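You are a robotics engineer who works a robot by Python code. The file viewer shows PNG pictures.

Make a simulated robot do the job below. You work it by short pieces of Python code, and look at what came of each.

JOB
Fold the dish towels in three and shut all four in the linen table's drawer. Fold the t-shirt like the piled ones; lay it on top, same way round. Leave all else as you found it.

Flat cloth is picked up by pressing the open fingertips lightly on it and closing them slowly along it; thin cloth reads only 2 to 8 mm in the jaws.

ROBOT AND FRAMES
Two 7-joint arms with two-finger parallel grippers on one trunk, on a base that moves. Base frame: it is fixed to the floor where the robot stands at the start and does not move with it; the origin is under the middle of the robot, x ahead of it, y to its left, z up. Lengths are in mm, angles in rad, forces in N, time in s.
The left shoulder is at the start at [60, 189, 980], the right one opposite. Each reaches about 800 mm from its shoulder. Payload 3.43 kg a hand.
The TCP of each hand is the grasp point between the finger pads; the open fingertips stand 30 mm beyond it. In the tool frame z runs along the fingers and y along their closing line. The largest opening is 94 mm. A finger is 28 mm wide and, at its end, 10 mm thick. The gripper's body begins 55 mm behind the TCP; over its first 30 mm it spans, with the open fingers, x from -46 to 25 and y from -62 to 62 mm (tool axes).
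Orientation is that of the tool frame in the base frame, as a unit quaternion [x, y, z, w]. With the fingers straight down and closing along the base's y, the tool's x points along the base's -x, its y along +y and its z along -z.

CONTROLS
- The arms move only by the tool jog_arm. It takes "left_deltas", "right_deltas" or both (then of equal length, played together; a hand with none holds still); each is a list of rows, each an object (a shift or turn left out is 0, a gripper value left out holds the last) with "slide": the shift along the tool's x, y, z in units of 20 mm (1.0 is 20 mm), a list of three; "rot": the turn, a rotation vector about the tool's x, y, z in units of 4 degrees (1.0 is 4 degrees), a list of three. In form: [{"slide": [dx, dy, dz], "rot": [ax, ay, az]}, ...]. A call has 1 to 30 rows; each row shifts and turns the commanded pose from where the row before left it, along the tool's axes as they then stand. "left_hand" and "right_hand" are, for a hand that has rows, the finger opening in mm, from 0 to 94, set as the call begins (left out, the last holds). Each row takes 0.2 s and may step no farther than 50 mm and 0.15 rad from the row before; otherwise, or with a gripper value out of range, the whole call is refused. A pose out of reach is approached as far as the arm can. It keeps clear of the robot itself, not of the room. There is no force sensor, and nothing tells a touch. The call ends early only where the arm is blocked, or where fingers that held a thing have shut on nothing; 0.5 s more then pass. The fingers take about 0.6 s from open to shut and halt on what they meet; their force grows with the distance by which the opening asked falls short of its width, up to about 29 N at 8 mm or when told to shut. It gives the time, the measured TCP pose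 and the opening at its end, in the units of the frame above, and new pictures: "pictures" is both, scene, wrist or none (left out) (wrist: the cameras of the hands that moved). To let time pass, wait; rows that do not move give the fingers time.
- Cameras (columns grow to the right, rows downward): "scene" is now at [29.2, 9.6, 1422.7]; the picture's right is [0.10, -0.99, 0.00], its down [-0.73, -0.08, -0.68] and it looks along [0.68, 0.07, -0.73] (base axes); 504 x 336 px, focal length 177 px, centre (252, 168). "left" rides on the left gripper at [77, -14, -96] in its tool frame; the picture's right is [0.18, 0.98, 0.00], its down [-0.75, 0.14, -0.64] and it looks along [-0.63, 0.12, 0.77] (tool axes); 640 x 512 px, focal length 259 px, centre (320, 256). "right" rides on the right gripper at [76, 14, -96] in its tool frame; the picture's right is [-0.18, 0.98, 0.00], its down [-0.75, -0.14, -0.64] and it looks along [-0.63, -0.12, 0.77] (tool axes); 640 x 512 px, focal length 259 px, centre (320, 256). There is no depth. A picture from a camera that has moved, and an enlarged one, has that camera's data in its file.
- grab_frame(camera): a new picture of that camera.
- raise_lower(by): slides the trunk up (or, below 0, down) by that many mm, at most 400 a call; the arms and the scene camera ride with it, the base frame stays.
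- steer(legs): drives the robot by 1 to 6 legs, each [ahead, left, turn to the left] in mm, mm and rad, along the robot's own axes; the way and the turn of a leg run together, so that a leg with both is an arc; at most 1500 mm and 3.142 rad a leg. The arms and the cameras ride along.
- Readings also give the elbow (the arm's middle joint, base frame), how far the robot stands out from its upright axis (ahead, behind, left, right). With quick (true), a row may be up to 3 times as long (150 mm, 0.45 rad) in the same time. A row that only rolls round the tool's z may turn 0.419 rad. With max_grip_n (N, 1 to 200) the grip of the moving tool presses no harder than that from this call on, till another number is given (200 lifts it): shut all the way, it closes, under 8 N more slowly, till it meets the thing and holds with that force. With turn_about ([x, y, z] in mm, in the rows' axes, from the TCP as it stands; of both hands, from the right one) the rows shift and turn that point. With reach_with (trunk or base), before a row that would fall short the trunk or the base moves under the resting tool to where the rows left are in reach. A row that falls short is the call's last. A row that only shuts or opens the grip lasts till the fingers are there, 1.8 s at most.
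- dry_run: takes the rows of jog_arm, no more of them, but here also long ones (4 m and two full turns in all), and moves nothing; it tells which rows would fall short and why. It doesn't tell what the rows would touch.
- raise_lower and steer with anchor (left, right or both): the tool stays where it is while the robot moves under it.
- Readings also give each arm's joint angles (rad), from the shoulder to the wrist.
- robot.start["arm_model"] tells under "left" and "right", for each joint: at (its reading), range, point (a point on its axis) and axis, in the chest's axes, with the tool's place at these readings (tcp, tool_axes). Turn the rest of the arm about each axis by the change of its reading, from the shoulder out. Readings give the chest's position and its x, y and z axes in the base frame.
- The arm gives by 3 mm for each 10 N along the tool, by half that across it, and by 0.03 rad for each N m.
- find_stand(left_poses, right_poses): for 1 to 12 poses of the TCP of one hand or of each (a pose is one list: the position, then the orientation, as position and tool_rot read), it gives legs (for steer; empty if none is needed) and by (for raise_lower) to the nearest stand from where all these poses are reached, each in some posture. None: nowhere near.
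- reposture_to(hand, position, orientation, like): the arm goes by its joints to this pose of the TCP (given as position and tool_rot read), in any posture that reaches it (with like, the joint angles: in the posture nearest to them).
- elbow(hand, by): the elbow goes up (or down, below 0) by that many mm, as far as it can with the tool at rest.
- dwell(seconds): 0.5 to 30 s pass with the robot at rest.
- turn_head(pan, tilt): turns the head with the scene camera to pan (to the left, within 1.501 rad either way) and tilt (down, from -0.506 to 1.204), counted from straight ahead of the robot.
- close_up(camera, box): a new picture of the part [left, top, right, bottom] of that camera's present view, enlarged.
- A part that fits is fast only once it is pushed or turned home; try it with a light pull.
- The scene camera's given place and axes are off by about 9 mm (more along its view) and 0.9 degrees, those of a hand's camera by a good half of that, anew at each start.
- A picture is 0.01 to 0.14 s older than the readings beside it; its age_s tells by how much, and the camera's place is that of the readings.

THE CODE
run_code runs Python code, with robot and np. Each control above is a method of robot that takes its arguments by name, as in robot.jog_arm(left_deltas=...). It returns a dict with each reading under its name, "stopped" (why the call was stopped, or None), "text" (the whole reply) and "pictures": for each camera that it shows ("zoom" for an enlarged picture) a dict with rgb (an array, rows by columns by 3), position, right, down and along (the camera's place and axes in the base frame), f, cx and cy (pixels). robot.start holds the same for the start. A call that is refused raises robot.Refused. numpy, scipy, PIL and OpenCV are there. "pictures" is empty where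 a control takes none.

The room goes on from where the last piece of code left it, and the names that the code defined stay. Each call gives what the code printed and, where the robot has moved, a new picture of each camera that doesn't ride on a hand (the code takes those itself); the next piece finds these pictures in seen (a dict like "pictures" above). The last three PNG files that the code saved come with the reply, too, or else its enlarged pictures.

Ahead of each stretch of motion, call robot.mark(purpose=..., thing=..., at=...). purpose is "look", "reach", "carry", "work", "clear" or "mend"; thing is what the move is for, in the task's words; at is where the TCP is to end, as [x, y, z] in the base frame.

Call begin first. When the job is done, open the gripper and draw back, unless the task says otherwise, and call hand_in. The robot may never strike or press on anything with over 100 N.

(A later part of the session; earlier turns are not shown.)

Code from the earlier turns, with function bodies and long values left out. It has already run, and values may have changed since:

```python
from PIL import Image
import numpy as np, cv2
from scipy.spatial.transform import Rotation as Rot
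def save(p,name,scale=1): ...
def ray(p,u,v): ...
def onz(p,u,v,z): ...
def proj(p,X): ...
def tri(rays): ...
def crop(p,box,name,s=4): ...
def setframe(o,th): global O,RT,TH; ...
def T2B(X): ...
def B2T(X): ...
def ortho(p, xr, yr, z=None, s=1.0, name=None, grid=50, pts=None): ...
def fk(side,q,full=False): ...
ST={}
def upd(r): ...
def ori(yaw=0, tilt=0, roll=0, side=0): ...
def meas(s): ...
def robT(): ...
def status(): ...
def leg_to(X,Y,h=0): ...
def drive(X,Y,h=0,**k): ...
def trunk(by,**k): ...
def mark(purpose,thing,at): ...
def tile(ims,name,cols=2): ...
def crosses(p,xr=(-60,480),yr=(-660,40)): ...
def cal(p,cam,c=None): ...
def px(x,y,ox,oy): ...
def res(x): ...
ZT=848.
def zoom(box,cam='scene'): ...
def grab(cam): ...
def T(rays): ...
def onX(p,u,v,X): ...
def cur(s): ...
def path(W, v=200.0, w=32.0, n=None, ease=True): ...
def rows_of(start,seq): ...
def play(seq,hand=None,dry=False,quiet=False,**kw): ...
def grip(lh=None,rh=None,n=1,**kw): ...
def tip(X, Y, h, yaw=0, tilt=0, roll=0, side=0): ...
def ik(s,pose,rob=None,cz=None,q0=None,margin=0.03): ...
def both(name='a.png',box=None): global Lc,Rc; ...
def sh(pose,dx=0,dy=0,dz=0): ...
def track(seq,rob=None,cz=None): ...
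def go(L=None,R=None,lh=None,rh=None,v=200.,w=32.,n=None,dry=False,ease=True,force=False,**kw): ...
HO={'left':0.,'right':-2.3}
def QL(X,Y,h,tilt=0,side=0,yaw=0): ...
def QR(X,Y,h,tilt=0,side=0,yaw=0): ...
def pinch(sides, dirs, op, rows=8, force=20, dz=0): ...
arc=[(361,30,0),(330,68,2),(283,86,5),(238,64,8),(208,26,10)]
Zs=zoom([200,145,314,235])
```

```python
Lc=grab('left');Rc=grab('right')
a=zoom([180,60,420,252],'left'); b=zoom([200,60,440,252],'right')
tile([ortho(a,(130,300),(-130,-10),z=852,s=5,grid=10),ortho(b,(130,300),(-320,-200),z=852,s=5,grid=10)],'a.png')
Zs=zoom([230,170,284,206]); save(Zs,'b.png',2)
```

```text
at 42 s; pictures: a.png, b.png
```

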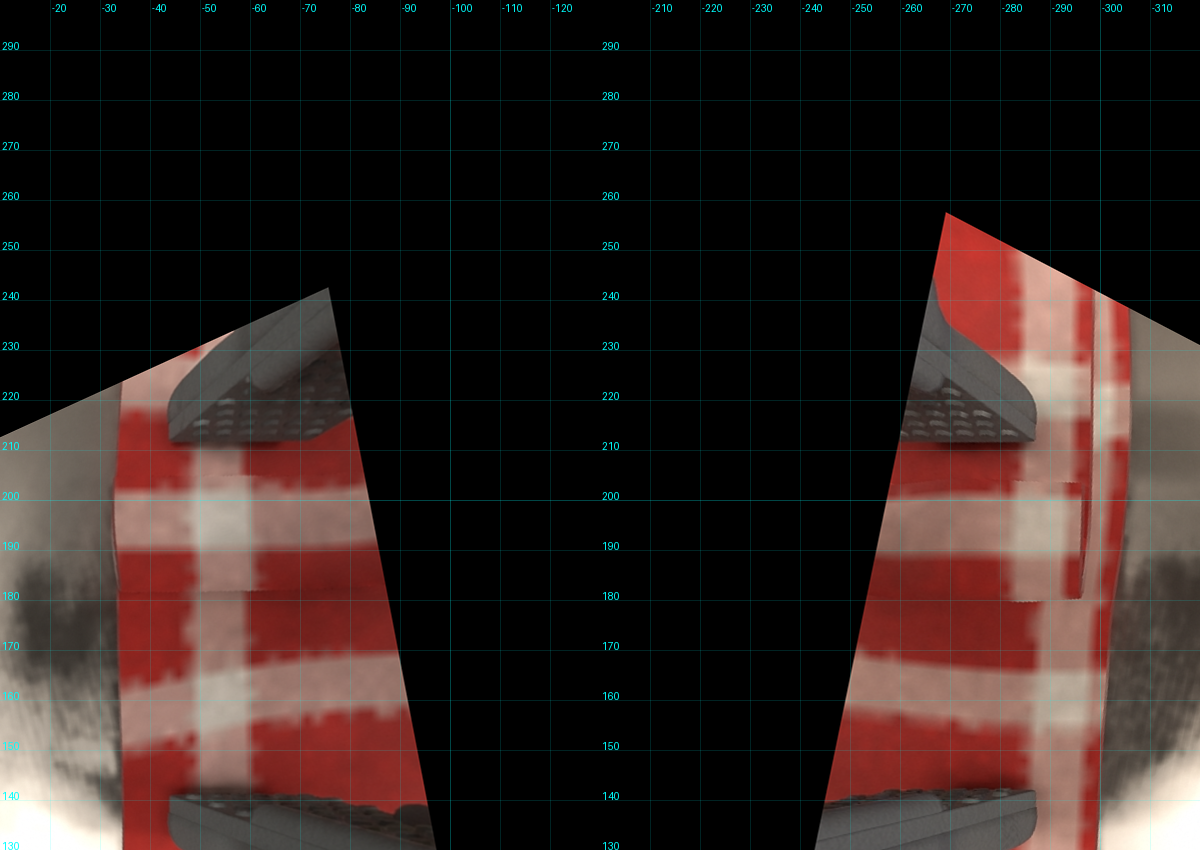

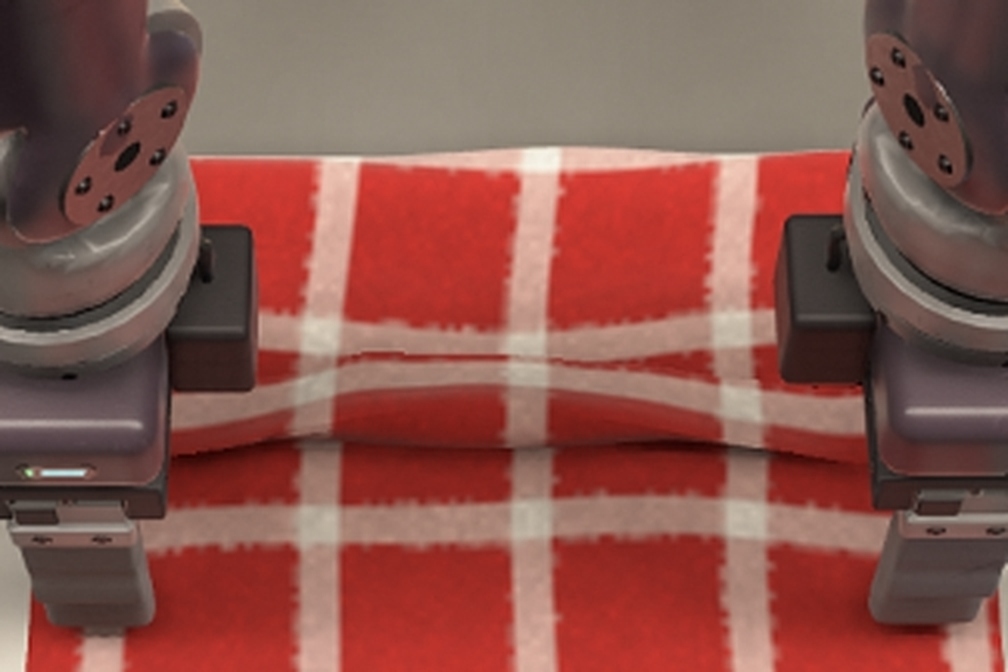

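```python
mark('work','red dish towel, smooth the hem',[148,-52,882])
go(L=[QL(166,-52,8,tilt=-3),QL(165,-52,4.5,tilt=-3)],R=[QR(166,-277,8,tilt=-3),QR(165,-277,3.5,tilt=-3)],v=[40,20])
both('b.png',box=[140,60,440,300]); status()
```

```text
dry 3 rows: right hand would fall short: row 1 (row 1: the arm can't take that pose from this posture; short by 6.0 mm and 0.017 rad; another posture of the arm reaches the last pose; with reach_with the robot looks for a place from which the rows are in reach)
left j5 [0.1 0.1 0.1] 
   j6 [0.1 0.1 0.1] 
   end [-0.231  0.907  0.606  1.579  0.125  0.102 -1.464  0.   ]
right j5 [-0.5 -2.1 -2.1] 
   j6 [-0. -0. -0.] 
   end [-0.23   1.252 -0.037  1.972 -2.051 -0.013  0.71   0.   ]
Traceback (most recent call last):
  File "code28", line 3, in <module>
    go(L=[QL(166,-52,8,tilt=-3),QL(165,-52,4.5,tilt=-3)],R=[QR(166,-277,8,tilt=-3),QR(165,-277,3.5,tilt=-3)],v=[40,20])
    ~~^^^^^^^^^^^^^^^^^^^^^^^^^^^^^^^^^^^^^^^^^^^^^^^^^^^^^^^^^^^^^^^^^^^^^^^^^^^^^^^^^^^^^^^^^^^^^^^^^^^^^^^^^^^^^^^^^
  File "code19", line 24, in go
    if not force: raise RuntimeError('not in reach; nothing moved')
                  ^^^^^^^^^^^^^^^^^^^^^^^^^^^^^^^^^^^^^^^^^^^^^^^^^
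RuntimeError: not in reach; nothing moved
at 42 s; pictures: scene
```

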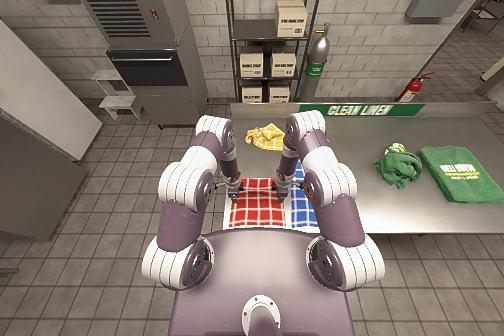

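```python
def psi(s,X,Y,rob=None):
    rob=robT() if rob is None else rob
    shl=np.array(rob[:2])+Rot.from_euler('z',rob[2]).as_matrix()[:2,:2]@np.array([61,189 if s=='left' else -189])
    return np.degrees(np.arctan2(Y-shl[1],X-shl[0]))
def PP(s,X,Y,h,tilt=0,head=0,rob=None,side=0):
    a=psi(s,X,Y,rob); return tip(X,Y,h+HO[s],yaw=a,tilt=tilt,roll=head-a,side=side)
def QL(X,Y,h,tilt=0,dh=0,**k): return PP('left',X,Y,h,tilt,-90+dh,**k)
def QR(X,Y,h,tilt=0,dh=0,**k): return PP('right',X,Y,h,tilt,90+dh,**k)
go(L=[QL(166,-52,8,tilt=-3),QL(165,-52,4.5,tilt=-3)],R=[QR(166,-277,8,tilt=-3),QR(165,-277,3.5,tilt=-3)],v=[30,20])
both('b.png',box=[140,60,440,300]); status()
```

```text
t=43.6 left at [166.932 -53.191 883.7  ] err [ 0.408 -0.816  1.091] rot err [-0.1 -0.4  0.1] w 67.3
t=43.6 right at [ 169.217 -276.698  880.9  ] err [ 2.691 -0.066  1.594] rot err [ 0.9 -0.8 -0. ] w 67.6
t 43.6 robot [-209.718 -163.732   -0.001] chest z 1282.5
  left [166.932 -53.191 883.7  ] z-axis [-0.044  0.01  -0.999] y-axis [ 0.999  0.002 -0.044] w 67.3 q [-0.243, 1.183, 0.059, 1.944, -0.48, 0.0, -0.846]
  right [ 169.217 -276.698  880.9  ] z-axis [-0.037  0.004 -0.999] y-axis [-0.999  0.     0.037] w 67.6 q [-0.232, 1.285, -0.12, 2.035, -0.435, -0.026, -0.904]
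at 44 s; pictures: scene, b.png
```

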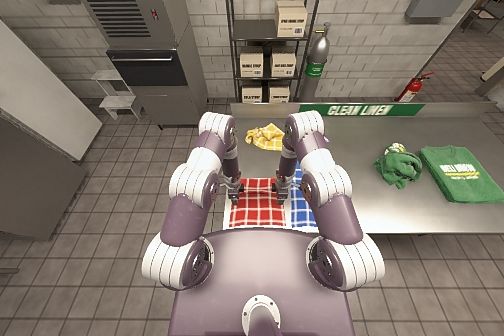

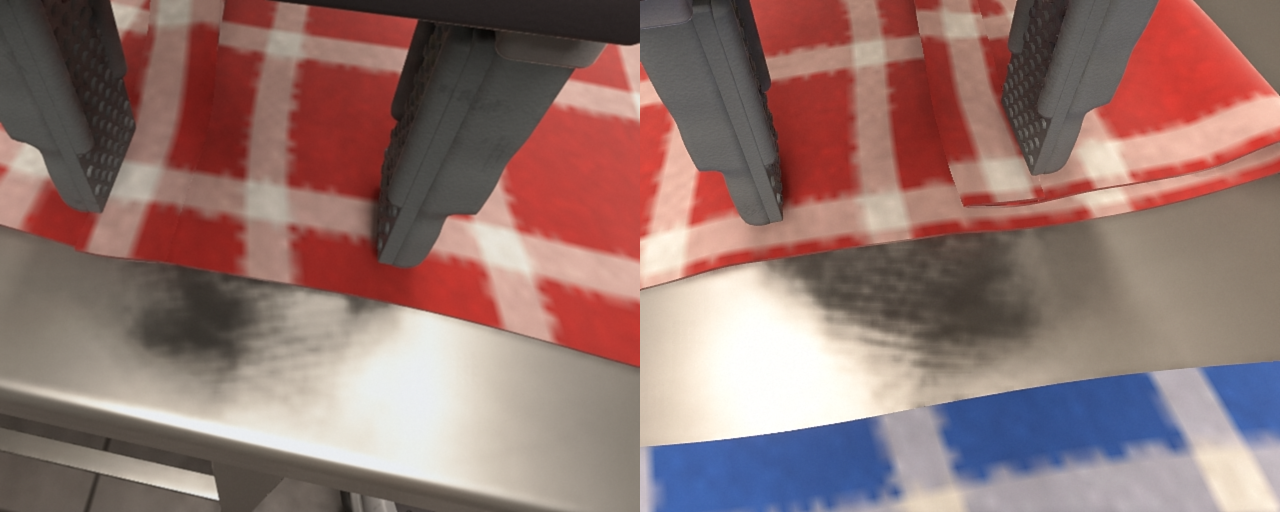

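```python
go(L=[QL(149,-52,4.2,tilt=-3)],R=[QR(149,-277,3.3,tilt=-3)],v=30)
both('b.png',box=[140,60,440,300]); status()
Zs=zoom([200,145,314,235]); ortho(Zs,(-20,320),(-360,30),s=2,name='c.png')
```

```text
t=44.6 left at [151.594 -53.172 883.4  ] err [ 1.074 -0.778  1.083] rot err [-0.1 -0.5 -0. ] w 67.6
t=44.6 right at [ 152.444 -277.769  880.3  ] err [ 1.922 -1.156  1.186] rot err [ 0.8 -1.6 -0. ] w 67.6
t 44.6 robot [-209.635 -163.676   -0.001] chest z 1282.4
  left [151.594 -53.172 883.4  ] z-axis [-0.042  0.011 -0.999] y-axis [ 0.999 -0.    -0.042] w 67.6 q [-0.253, 0.965, 0.464, 1.754, -0.421, -0.002, -0.895]
  right [ 152.444 -277.769  880.3  ] z-axis [-0.022  0.001 -1.   ] y-axis [-1.     0.     0.022] w 67.6 q [-0.246, 1.192, 0.054, 2.011, -0.049, -0.094, -1.276]
at 45 s; pictures: scene, b.png, c.png
```

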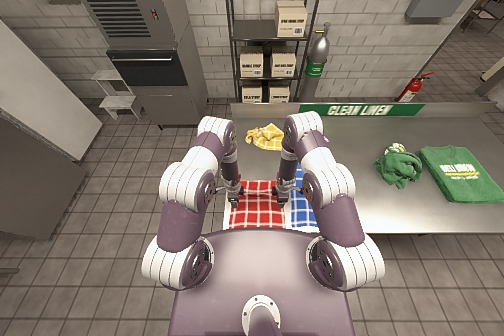

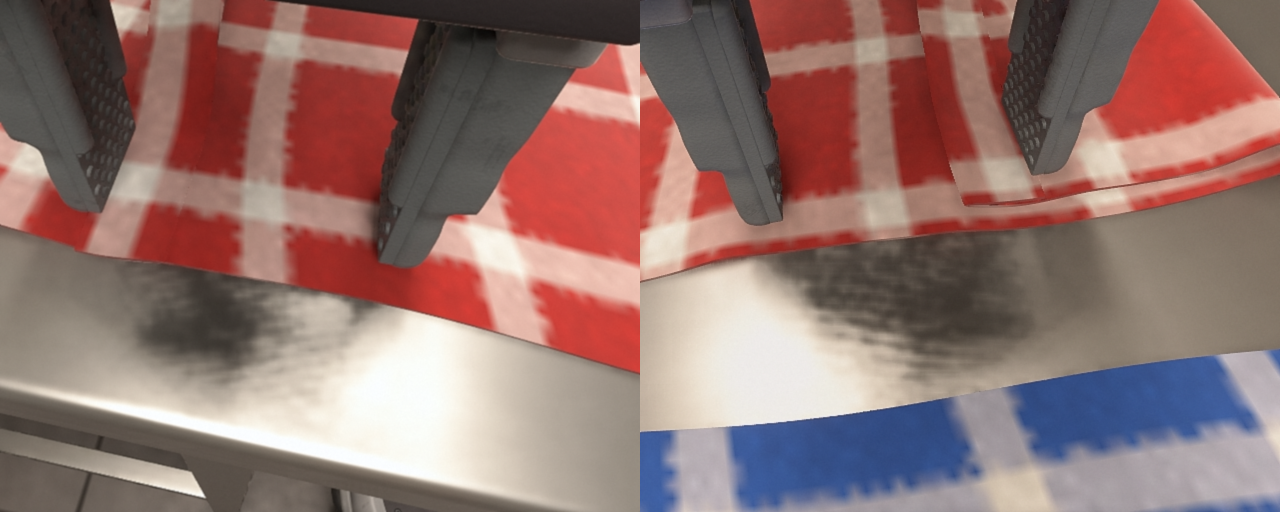

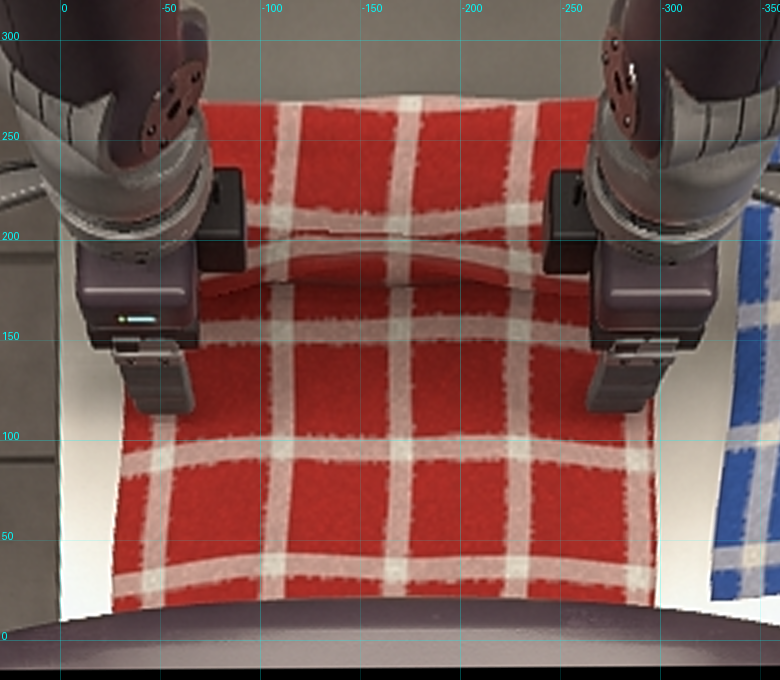

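```python
mark('reach','red dish towel, near fold line',[132,-47,878])
go(L=[QL(146,-50,16,tilt=-1),QL(132,-47,14)],R=[QR(146,-280,16,tilt=-1),QR(132,-284,14)],lh=30,rh=30,v=45)
a=grab('left'); b=grab('right')
tile([ortho(a,(0,280),(-150,0),z=849,s=3,grid=10),ortho(b,(0,280),(-330,-180),z=849,s=3,grid=10)],'b.png')
both(); status()
```

```text
t=46.2 left at [131.176 -47.775 890.8  ] err [-0.824 -0.775 -1.2  ] rot err [-0.   0.2 -0. ] w 29.9
t=46.2 right at [ 133.962 -285.424  889.5  ] err [ 1.962 -1.424 -0.2  ] rot err [ 0.4 -1.2 -0. ] w 32.2
t 46.2 robot [-209.718 -163.732   -0.001] chest z 1282.4
  left [131.176 -47.775 890.8  ] z-axis [-0.003 -0.001 -1.   ] y-axis [ 1.    -0.    -0.003] w 29.9 q [-0.255, 0.644, 0.976, 1.524, -0.417, 0.0, -0.897]
  right [ 133.962 -285.424  889.5  ] z-axis [ 0.022  0.007 -1.   ] y-axis [-1.     0.    -0.022] w 32.2 q [-0.237, 1.138, 0.106, 2.108, -0.003, -0.234, -1.33]
at 46 s; pictures: scene, b.png, a.png
```

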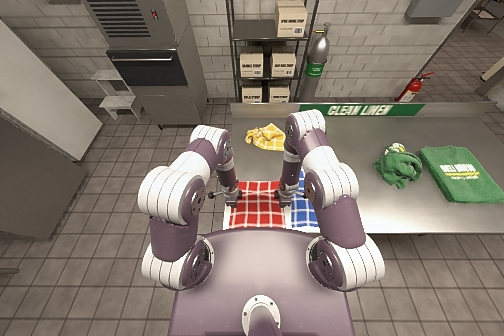

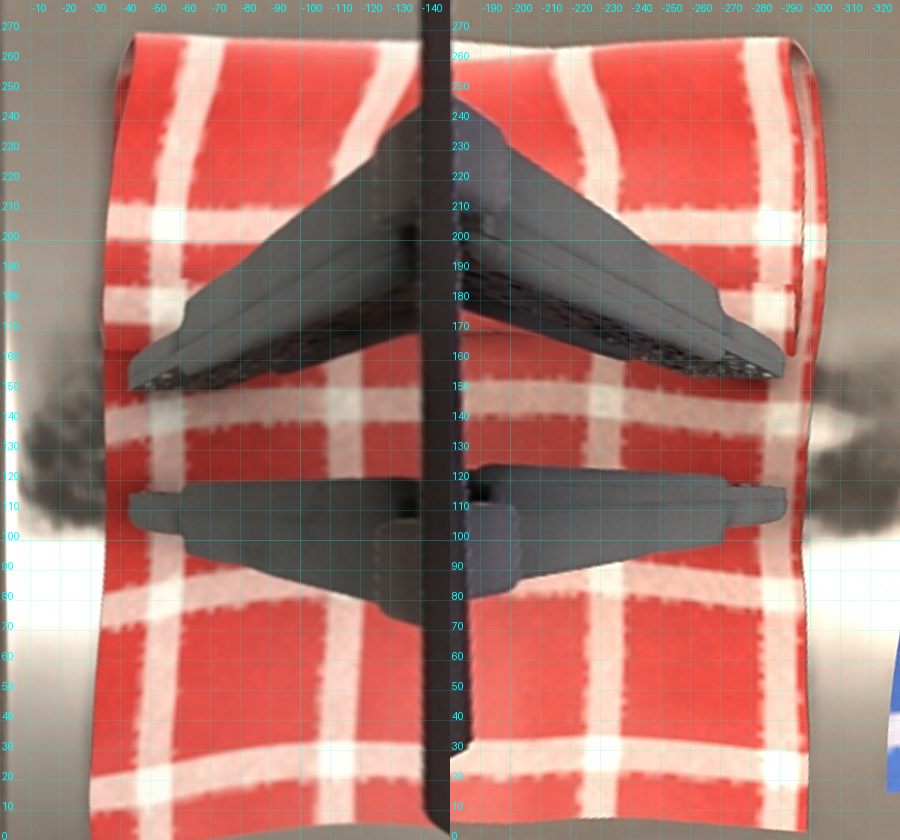

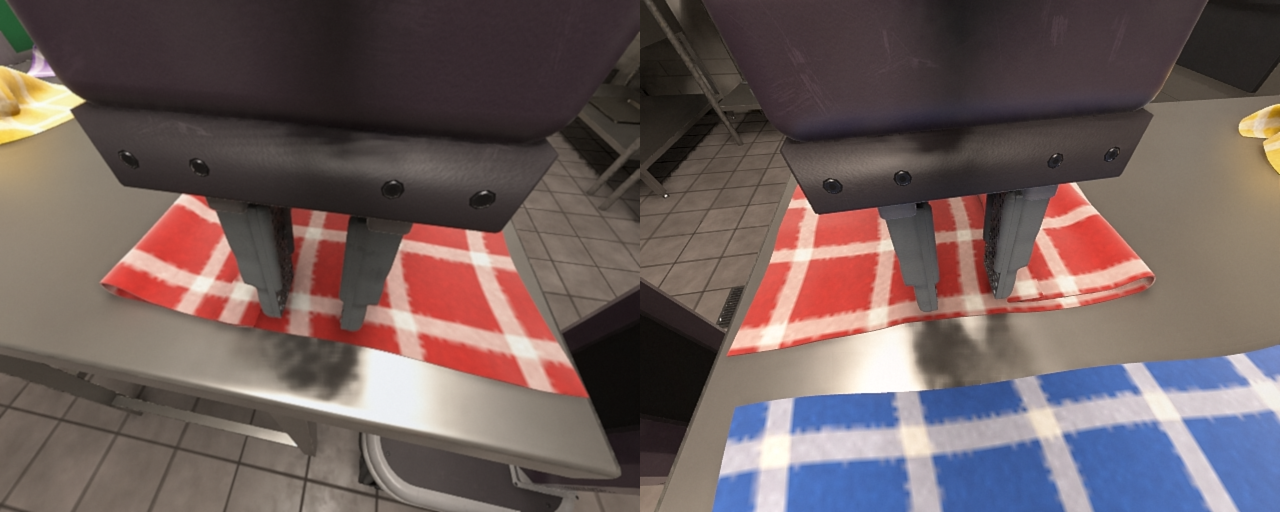

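```python
a=zoom([0,0,320,256],'left'); b=zoom([320,0,640,256],'right')
tile([Image.fromarray(a['rgb']).rotate(180),Image.fromarray(b['rgb']).rotate(180)],'a.png')
rb=robT()
for p,pts in((Lc,[(639,278),(565,337)]),(Rc,[(0,271),(84,329)])):
    for x_,y_ in pts:
        o,d=ray(p,640-x_,512-y_); o=B2T(o)-[rb[0],rb[1],0]; d=d@RT
        print(o,d,[ (y,np.round((o+d*(y-o[1])/d[1])[[0,2]])) for y in(-100,-60,60,100)])
```

```text
[326.414 184.841 985.829] [-0.701 -0.503 -0.506] [(-100, array([-70., 699.])), (-60, array([-15., 739.])), (60, array([153., 860.])), (100, array([208., 900.]))]
[326.414 184.841 985.829] [-0.613 -0.408 -0.676] [(-100, array([-101.,  514.])), (-60, array([-41., 580.])), (60, array([139., 779.])), (100, array([199., 845.]))]
[ 323.545 -206.165  990.895] [-0.683  0.519 -0.514] [(-100, array([184., 886.])), (-60, array([131., 846.])), (60, array([-26., 727.])), (100, array([-79., 688.]))]
[ 323.545 -206.165  990.895] [-0.577  0.431 -0.693] [(-100, array([181., 820.])), (-60, array([128., 756.])), (60, array([-33., 563.])), (100, array([-86., 499.]))]
at 46 s; pictures: a.png
```

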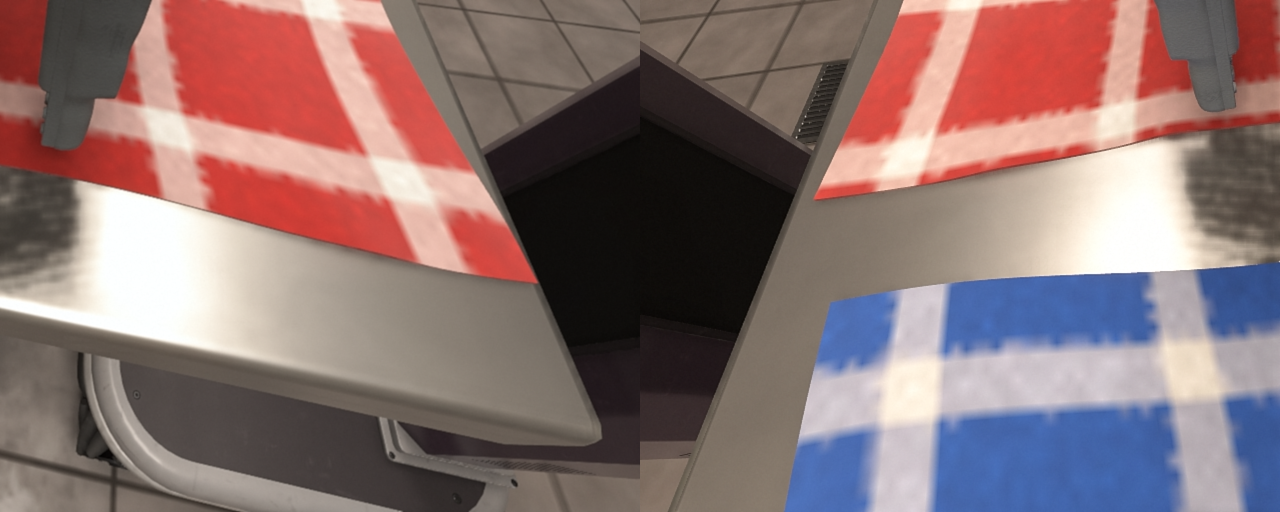

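```python
for p,pts in((a,[(390,458),(515,484),(400,430),(639,465),(639,340),(560,348),(90,400),(200,495)]),(b,[(0,318),(100,338),(0,455),(50,455)])):
    for x_,y_ in pts:
        o,d=ray(p,640-x_,512-y_); o=B2T(o)-[rb[0],rb[1],0]; d=d@RT
        print((x_,y_),'at z250',np.round((o+d*(250-o[2])/d[2])[:2]),'at x=-80',np.round((o+d*(-80-o[0])/d[0])[1:]))
go(L=[QL(127.5,-48,-1)],R=[QR(127.5,-283,-1.5)],v=40)
mark('work','red dish towel, pinch near fold line',[127,-48,877])
def pinch(sides,rows=1):
    return play({s:[cur(s)]*rows for s in sides},{s:0 for s in sides},max_grip_n=7)
pinch(('left','right'))
both(box=[140,60,440,300])
```

```text
(390, 458) at z250 [-95. 122.] at x=-80 [125. 276.]
(515, 484) at z250 [-218.  120.] at x=-80 [137. 437.]
(400, 430) at z250 [-113.   96.] at x=-80 [102. 305.]
(639, 465) at z250 [-356.   79.] at x=-80 [122. 548.]
(639, 340) at z250 [-425.  -48.] at x=-80 [ 59. 588.]
(560, 348) at z250 [-326.  -21.] at x=-80 [ 56. 527.]
(90, 400) at z250 [225. 132.] at x=-80 [  -27. -1971.]
(200, 495) at z250 [108. 189.] at x=-80 [ 193. -382.]
(0, 318) at z250 [-407.   51.] at x=-80 [-64. 582.]
(100, 338) at z250 [-280.    6.] at x=-80 [-64. 495.]
(0, 455) at z250 [-334.  -91.] at x=-80 [-135.  536.]
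(50, 455) at z250 [-282. -101.] at x=-80 [-136.  497.]
t=47.2 left at [127.295 -48.104 880.5  ] err [-0.205 -0.104  3.5  ] rot err [ 0.2  0.1 -0. ] w 29.9
t=47.2 right at [ 129.571 -283.925  878.4  ] err [ 2.071 -0.925  4.2  ] rot err [ 0.2 -1.  -0. ] w 29.1
t=50.0 left at [125.658 -48.003 880.3  ] err [-1.842 -0.003  3.3  ] rot err [ 0.3  0.2 -0.2] w 1.0
t=50.0 right at [ 128.019 -284.129  878.5  ] err [ 0.519 -1.129  4.3  ] rot err [ 0.5 -1.4 -0.3] w 3.1
at 50 s; pictures: scene, a.png
```

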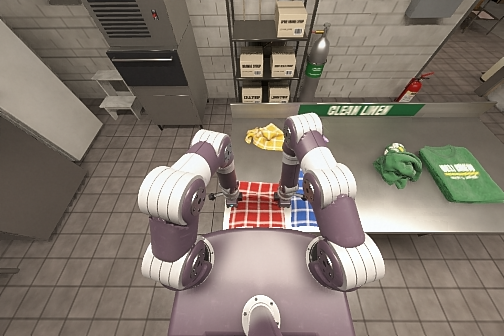

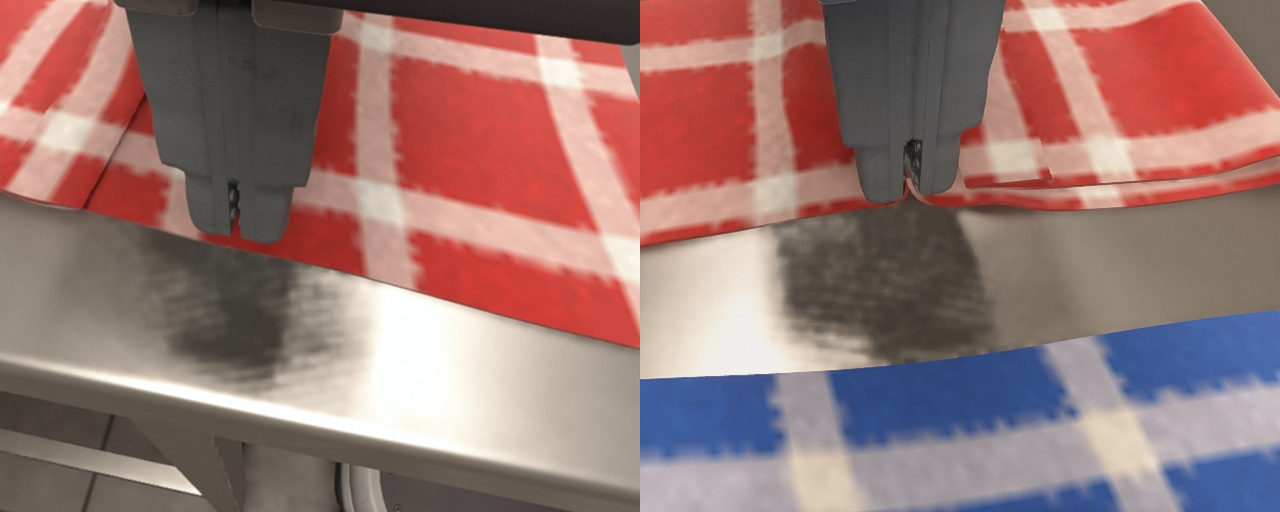

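```python
a=grab('left'); b=grab('right')
tile([ortho(a,(0,300),(-150,0),z=849,s=3,grid=10),ortho(b,(0,300),(-330,-180),z=849,s=3,grid=10)],'b.png')
both(box=[270,150,390,246]); status()
Zs=zoom([200,160,314,236]); save(Zs,'c.png',2)
```

```text
t 50.0 robot [-209.635 -163.676   -0.001] chest z 1282.3
  left [125.658 -48.003 880.3  ] z-axis [-0.004  0.005 -1.   ] y-axis [ 1.    -0.003 -0.004] w 1.0 q [-0.262, 0.642, 1.052, 1.445, -0.4, 0.01, -0.911]
  right [ 128.019 -284.129  878.5  ] z-axis [ 0.025  0.009 -1.   ] y-axis [-1.     0.005 -0.025] w 3.1 q [-0.246, 1.171, 0.122, 2.084, -0.005, -0.264, -1.316]
at 50 s; pictures: b.png, a.png, c.png
```

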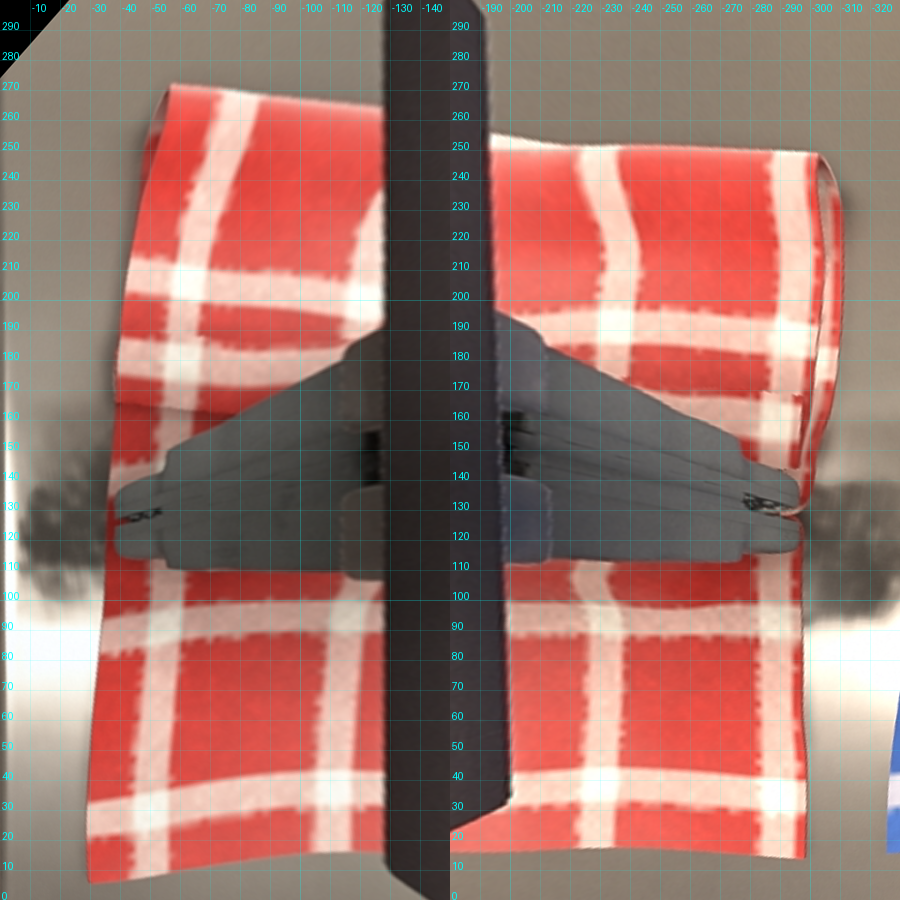

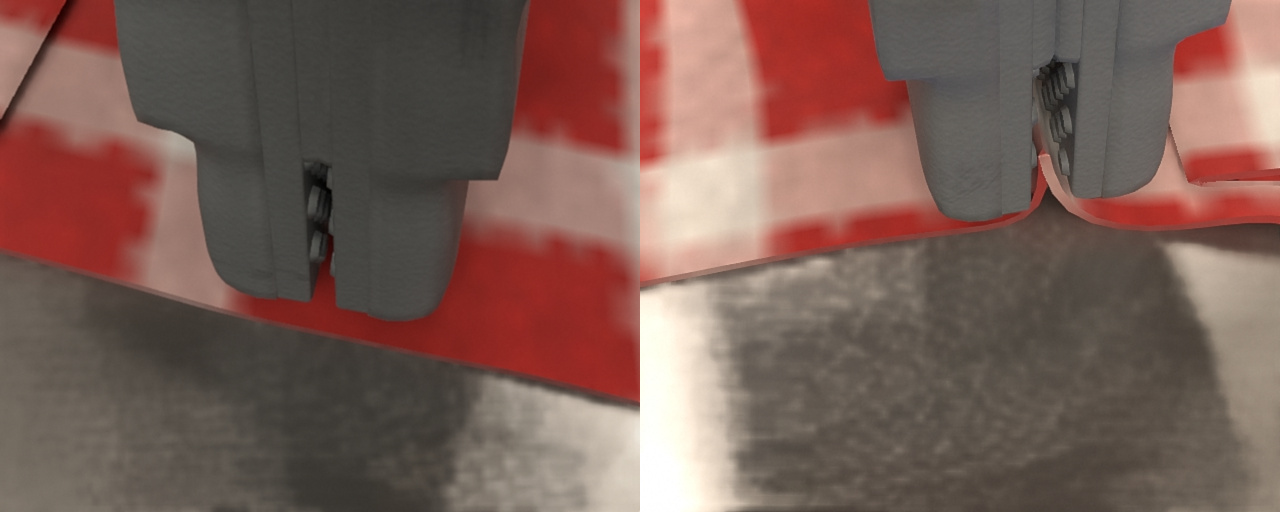

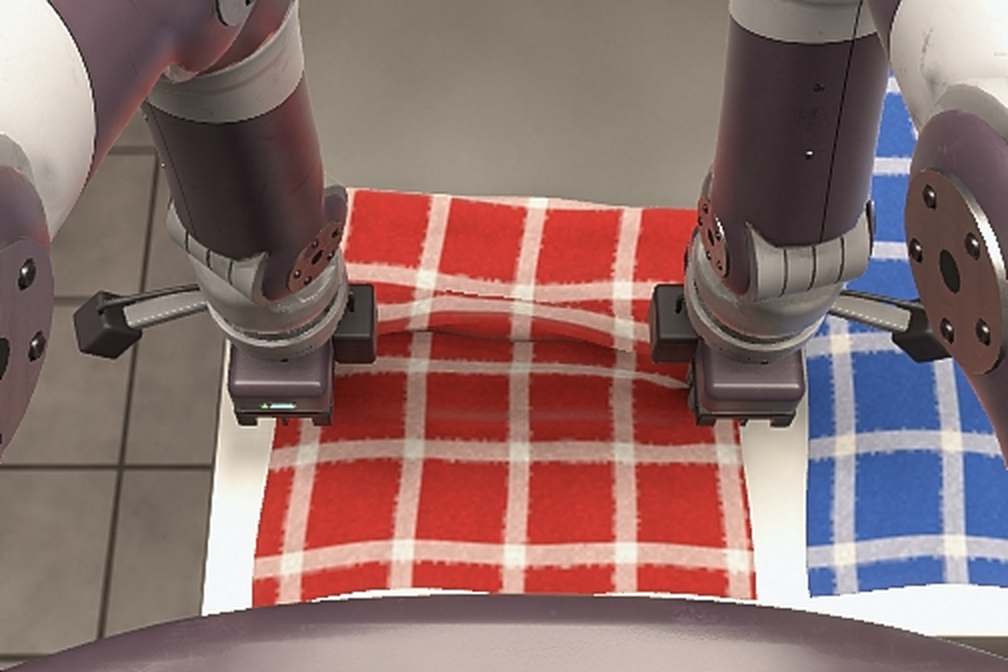

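```python
mark('mend','red dish towel, pinch again',[128,-49,877])
go(L=[QL(128,-49,9)],lh=48,v=40)
a=grab('left')
ortho(a,(0,300),(-150,0),z=849,s=3,grid=10,name='b.png')
```

```text
t=51.7 left at [128.135 -49.347 886.1  ] err [ 0.135 -0.347 -0.9  ] rot err [-0.1  0.1  0.1] w 47.8
at 52 s; pictures: scene, b.png
```

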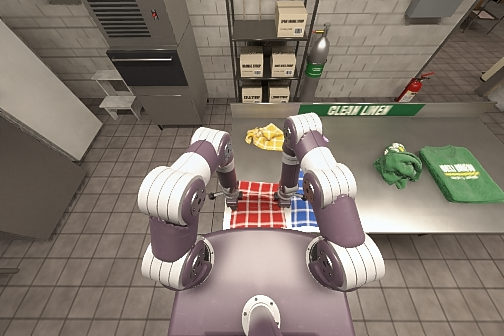

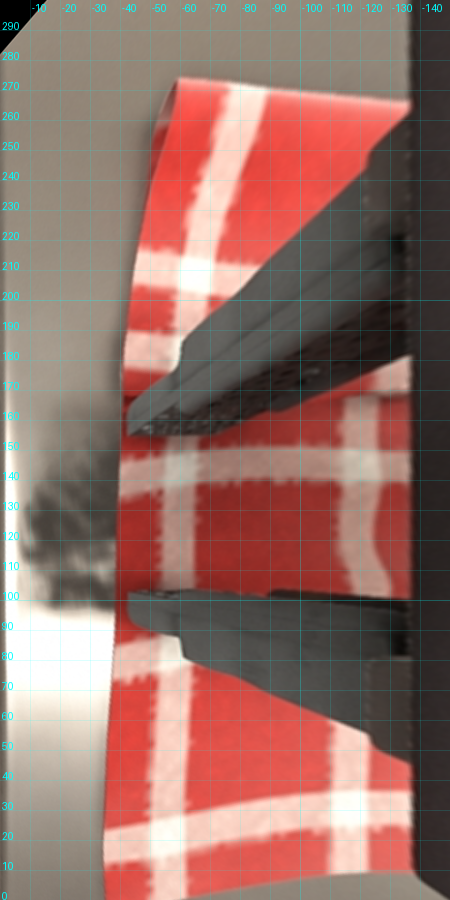

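```python
go(L=[QL(128,-53,-1)],v=40)
play({'left':[cur('left')]*2},{'left':0},max_grip_n=7)
if ST['left_width']>6: pinch(('left',))
both(box=[140,60,440,300])
```

```text
t=52.6 left at [127.435 -52.957 880.6  ] err [-0.565  0.043  3.6  ] rot err [0.2 0.3 0.1] w 47.6
t=55.7 left at [127.381 -53.234 880.5  ] err [-0.619 -0.234  3.5  ] rot err [ 0.3 -0.   0.2] w 10.9
t=56.1 left at [127.381 -53.234 880.6  ] err [-0.619 -0.234  3.6  ] rot err [ 0.3 -0.   0.2] w 10.7
at 56 s; pictures: scene, a.png
```

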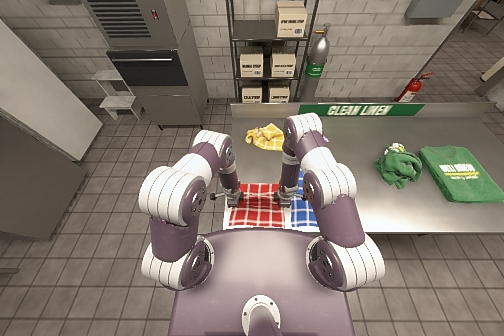

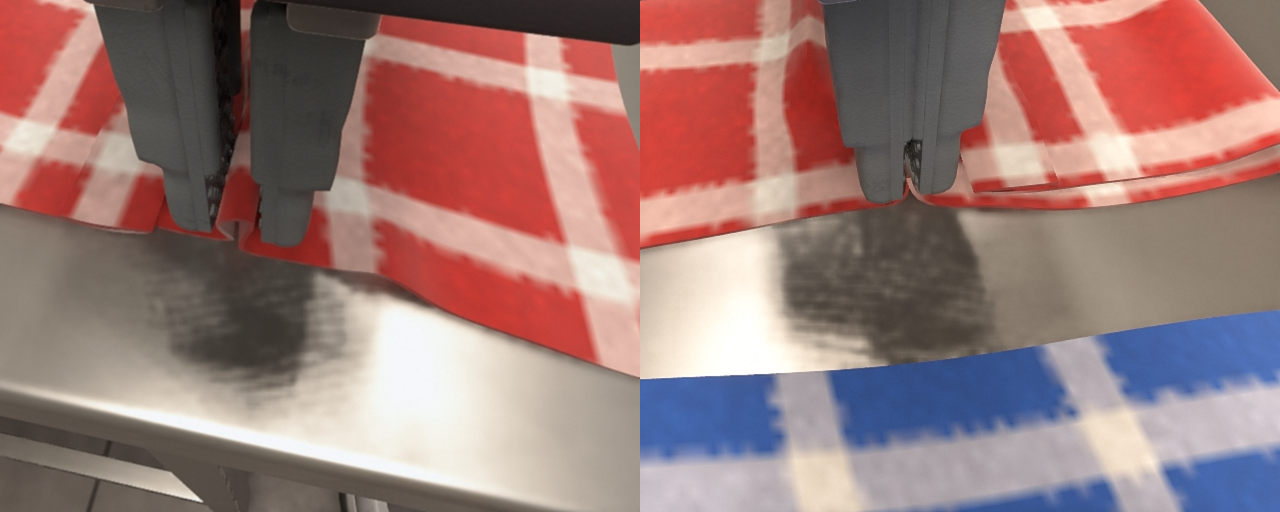

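```python
grip(0,0,max_grip_n=20)
mark('work','red dish towel, tuck the near third under',[280,-52,1150])
wp=[(140,25,0),(200,135,6),(280,272,25)]
go(L=[QL(x,-52,h,tilt=t) for x,h,t in wp],R=[QR(x,-284,h,tilt=t) for x,h,t in wp],v=[90,170,170])
both()
Zs=zoom([190,115,325,235]); save(Zs,'c.png',2); status()
```

```text
t=56.8 left at [127.52  -53.261 880.6  ] err [-0.48  -0.261  3.6  ] rot err [0.4 0.  0.2] w 9.6
t=56.8 right at [ 128.241 -284.1    878.4  ] err [ 0.741 -1.1    4.2  ] rot err [ 0.4 -1.2 -0.3] w 2.6
t=60.1 left at [ 267.261  -50.231 1148.   ] err [-0.261 -0.479 -0.088] rot err [-0.1  0.2  0.1] w 9.4
t=60.1 right at [ 263.286 -288.947 1149.1  ] err [-4.195 -2.939  3.408] rot err [ 0.3 -1.3  0. ] w 2.6
t 60.1 robot [-209.718 -163.732   -0.001] chest z 1282.5
  left [ 267.261  -50.231 1148.   ] z-axis [ 0.413 -0.075 -0.907] y-axis [0.911 0.018 0.413] w 9.4 q [-0.178, 0.482, -0.059, 2.21, 0.005, 0.073, -1.395]
  right [ 263.286 -288.947 1149.1  ] z-axis [ 0.437  0.072 -0.896] y-axis [-0.899  0.016 -0.437] w 2.6 q [-0.155, 0.475, -0.075, 2.257, 0.12, 0.026, -1.534]
at 61 s; pictures: scene, a.png, c.png
```

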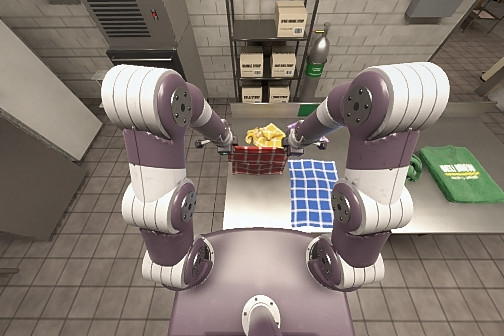

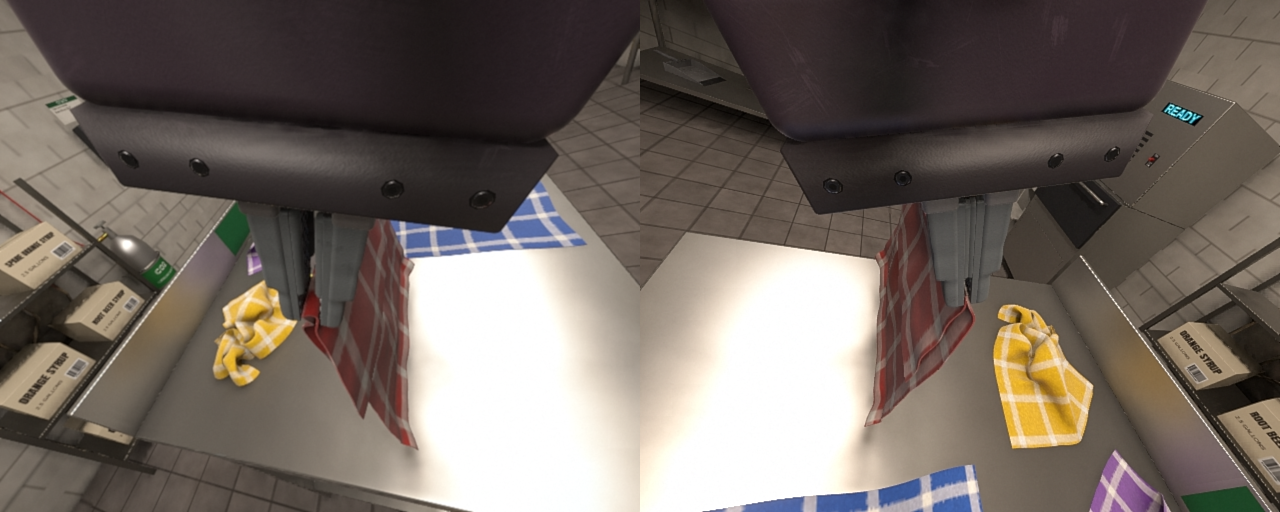

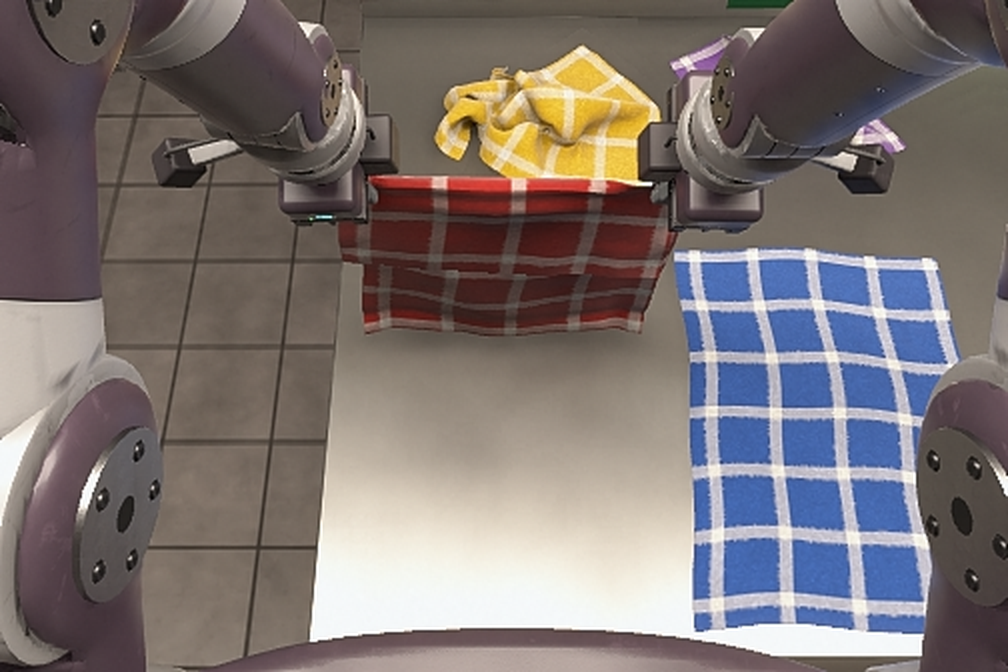

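```python
a=zoom([190,40,350,210],'left'); b=zoom([280,60,440,230],'right')
tile([Image.fromarray(a['rgb']).rotate(180),Image.fromarray(b['rgb']).rotate(180)],'a.png')
Zs=zoom([226,138,292,182]); save(Zs,'c.png',2)
```

```text
at 63 s; pictures: a.png, c.png
```

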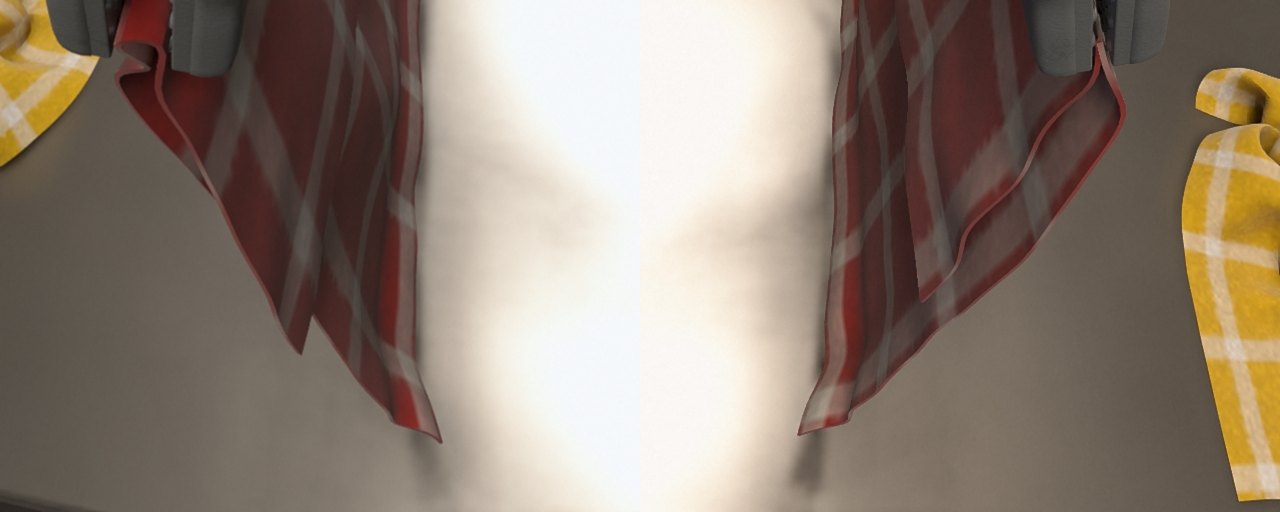

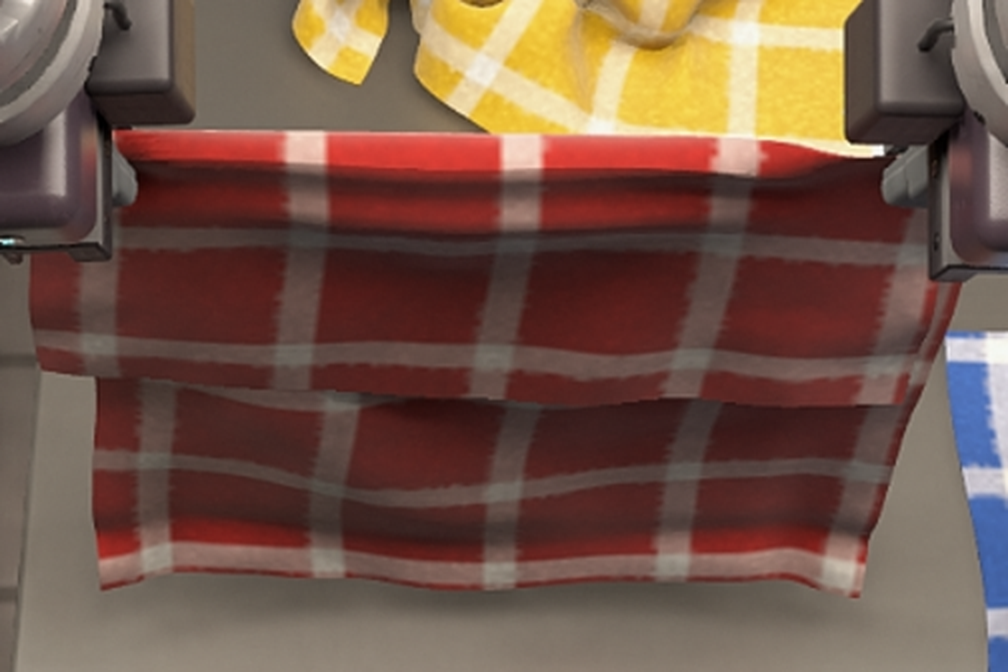

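```python
def hand3(s,u,v): pass
print('bottom corner L',T([ray(a,640-441,512-442),ray(Zs,102/2,588/2)]),' R',T([ray(b,640-(799-640),512-434),ray(Zs,860/2,597/2)]))
print('flap corner L',T([ray(a,640-302,512-353),ray(Zs,42/2,368/2)]),' R',T([ray(b,640-(921-640),512-300),ray(Zs,903/2,405/2)]))
wp=[(190,274,12),(135,262,5),(165,215,5),(255,128,5)]
go(L=[QL(x,-52,h,tilt=t) for x,h,t in wp],R=[QR(x,-284,h,tilt=t) for x,h,t in wp],v=[120,80,110,110],dry=True)
```

```text
bottom corner L (array([267.451, -35.937, 901.952]), array([1., 1.]))  R (array([ 264.696, -296.664,  895.992]), array([2.5, 2.5]))
flap corner L (array([ 280.386,  -27.815, 1017.072]), array([0.1, 0.1]))  R (array([ 275.699, -295.006, 1003.031]), array([0.2, 0.2]))
dry 17 rows: every row is in reach
left j5 [-0. -0. -0.  0. -0. -0. -0.  0.  0.  0.  0.  0.  0.  0.  0.  0.  0.] 
   j6 [0.1 0.2 0.2 0.3 0.3 0.3 0.3 0.3 0.3 0.2 0.2 0.2 0.2 0.2 0.2 0.2 0.2] 
   end [-0.187  0.897 -0.006  1.923  0.003  0.241 -1.386  0.   ]
right j5 [-0. -0. -0. -0. -0. -0. -0. -0. -0. -0. -0. -0. -0. -0. -0. -0. -0.] 
   j6 [0.1 0.2 0.2 0.3 0.3 0.3 0.3 0.3 0.3 0.2 0.2 0.2 0.2 0.2 0.2 0.2 0.2] 
   end [-0.171  0.912 -0.025  1.936 -0.002  0.233 -1.399  0.   ]
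at 63 s; pictures: scene
```

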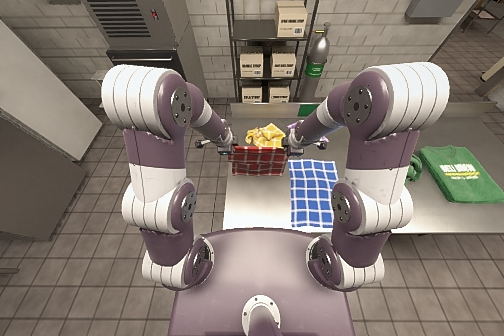

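```python
mark('work','red dish towel, fold in three',[250,-52,995])
wp=[(180,268,12),(128,245,5),(152,215,5),(250,120,4)]
go(L=[QL(x,-52,h,tilt=t) for x,h,t in wp],R=[QR(x,-284,h,tilt=t) for x,h,t in wp],v=[120,70,70,110])
both(box=[130,20,510,324])
Zs=zoom([205,150,313,222]); save(Zs,'c.png',2)
```

```text
t=67.5 left at [246.972 -52.35  997.2  ] err [-0.974 -0.748 -0.886] rot err [ 0.1 -0.2  0.1] w 9.4
t=67.5 right at [ 247.299 -287.073  998.3  ] err [-0.638 -2.718  2.531] rot err [ 0.7 -1.5 -0.2] w 2.6
at 68 s; pictures: scene, a.png, c.png
```

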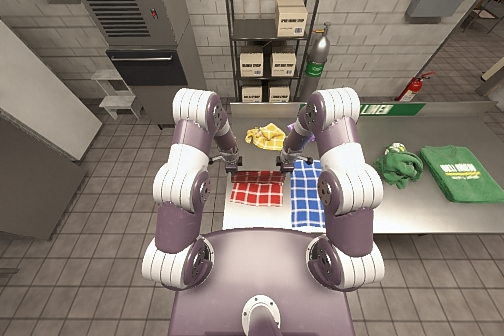

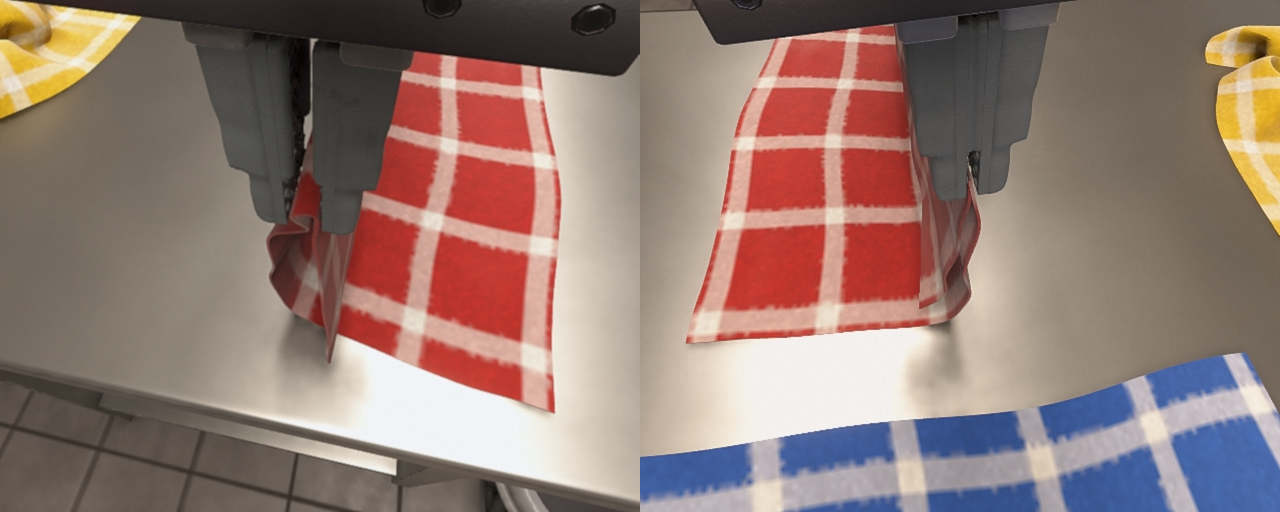

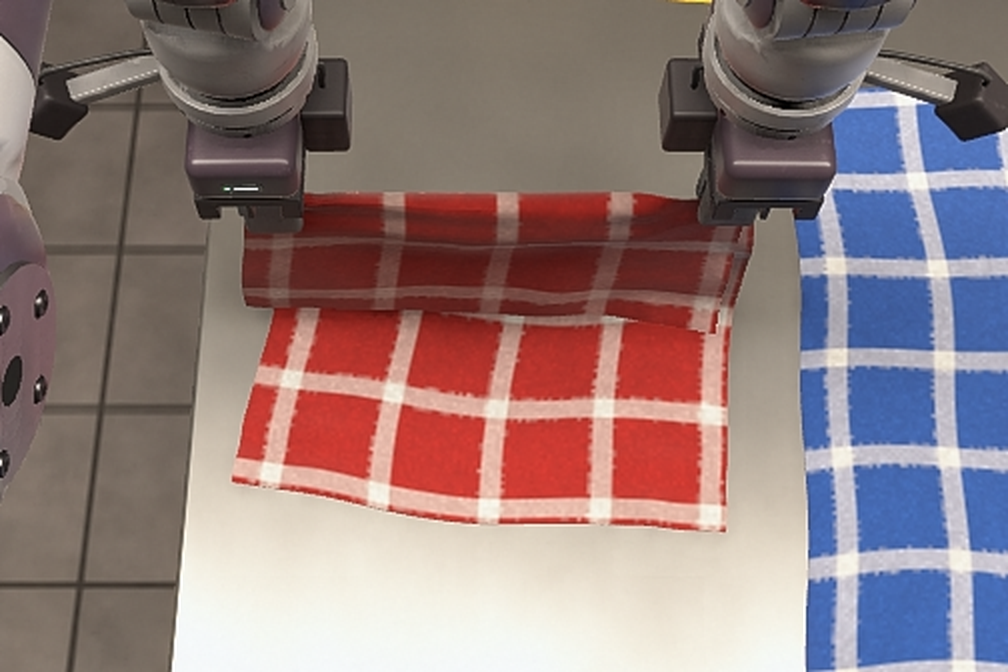

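```python
ortho(Zs,(60,330),(-340,0),s=2.5,name='b.png')
print(B2T(onz(Zs,233/2,481/2,ZT)),B2T(onz(Zs,726/2,531/2,ZT)))
wp=[(228,106,4),(188,64,3),(150,22,0)]
go(L=[QL(x+d,-52,h,tilt=t) for (x,h,t),d in zip(wp,(2,5,8))],R=[QR(x-d,-284,h,tilt=t) for (x,h,t),d in zip(wp,(2,5,8))],v=90)
both(box=[130,20,510,324])
Zs=zoom([205,150,313,222]); ortho(Zs,(60,330),(-340,0),s=2.5,name='c.png')
```

```text
[148.974 -23.855 848.   ] [ 121.589 -291.577  848.   ]
t=70.6 left at [157.332 -52.555 899.3  ] err [-0.668 -0.555 -0.7  ] rot err [ 0.1 -0.1  0.2] w 9.4
t=70.6 right at [ 143.776 -284.589  899.   ] err [ 1.776 -0.589  1.3  ] rot err [ 0.9 -1.4 -0. ] w 2.6
at 71 s; pictures: scene, b.png, a.png, c.png
```

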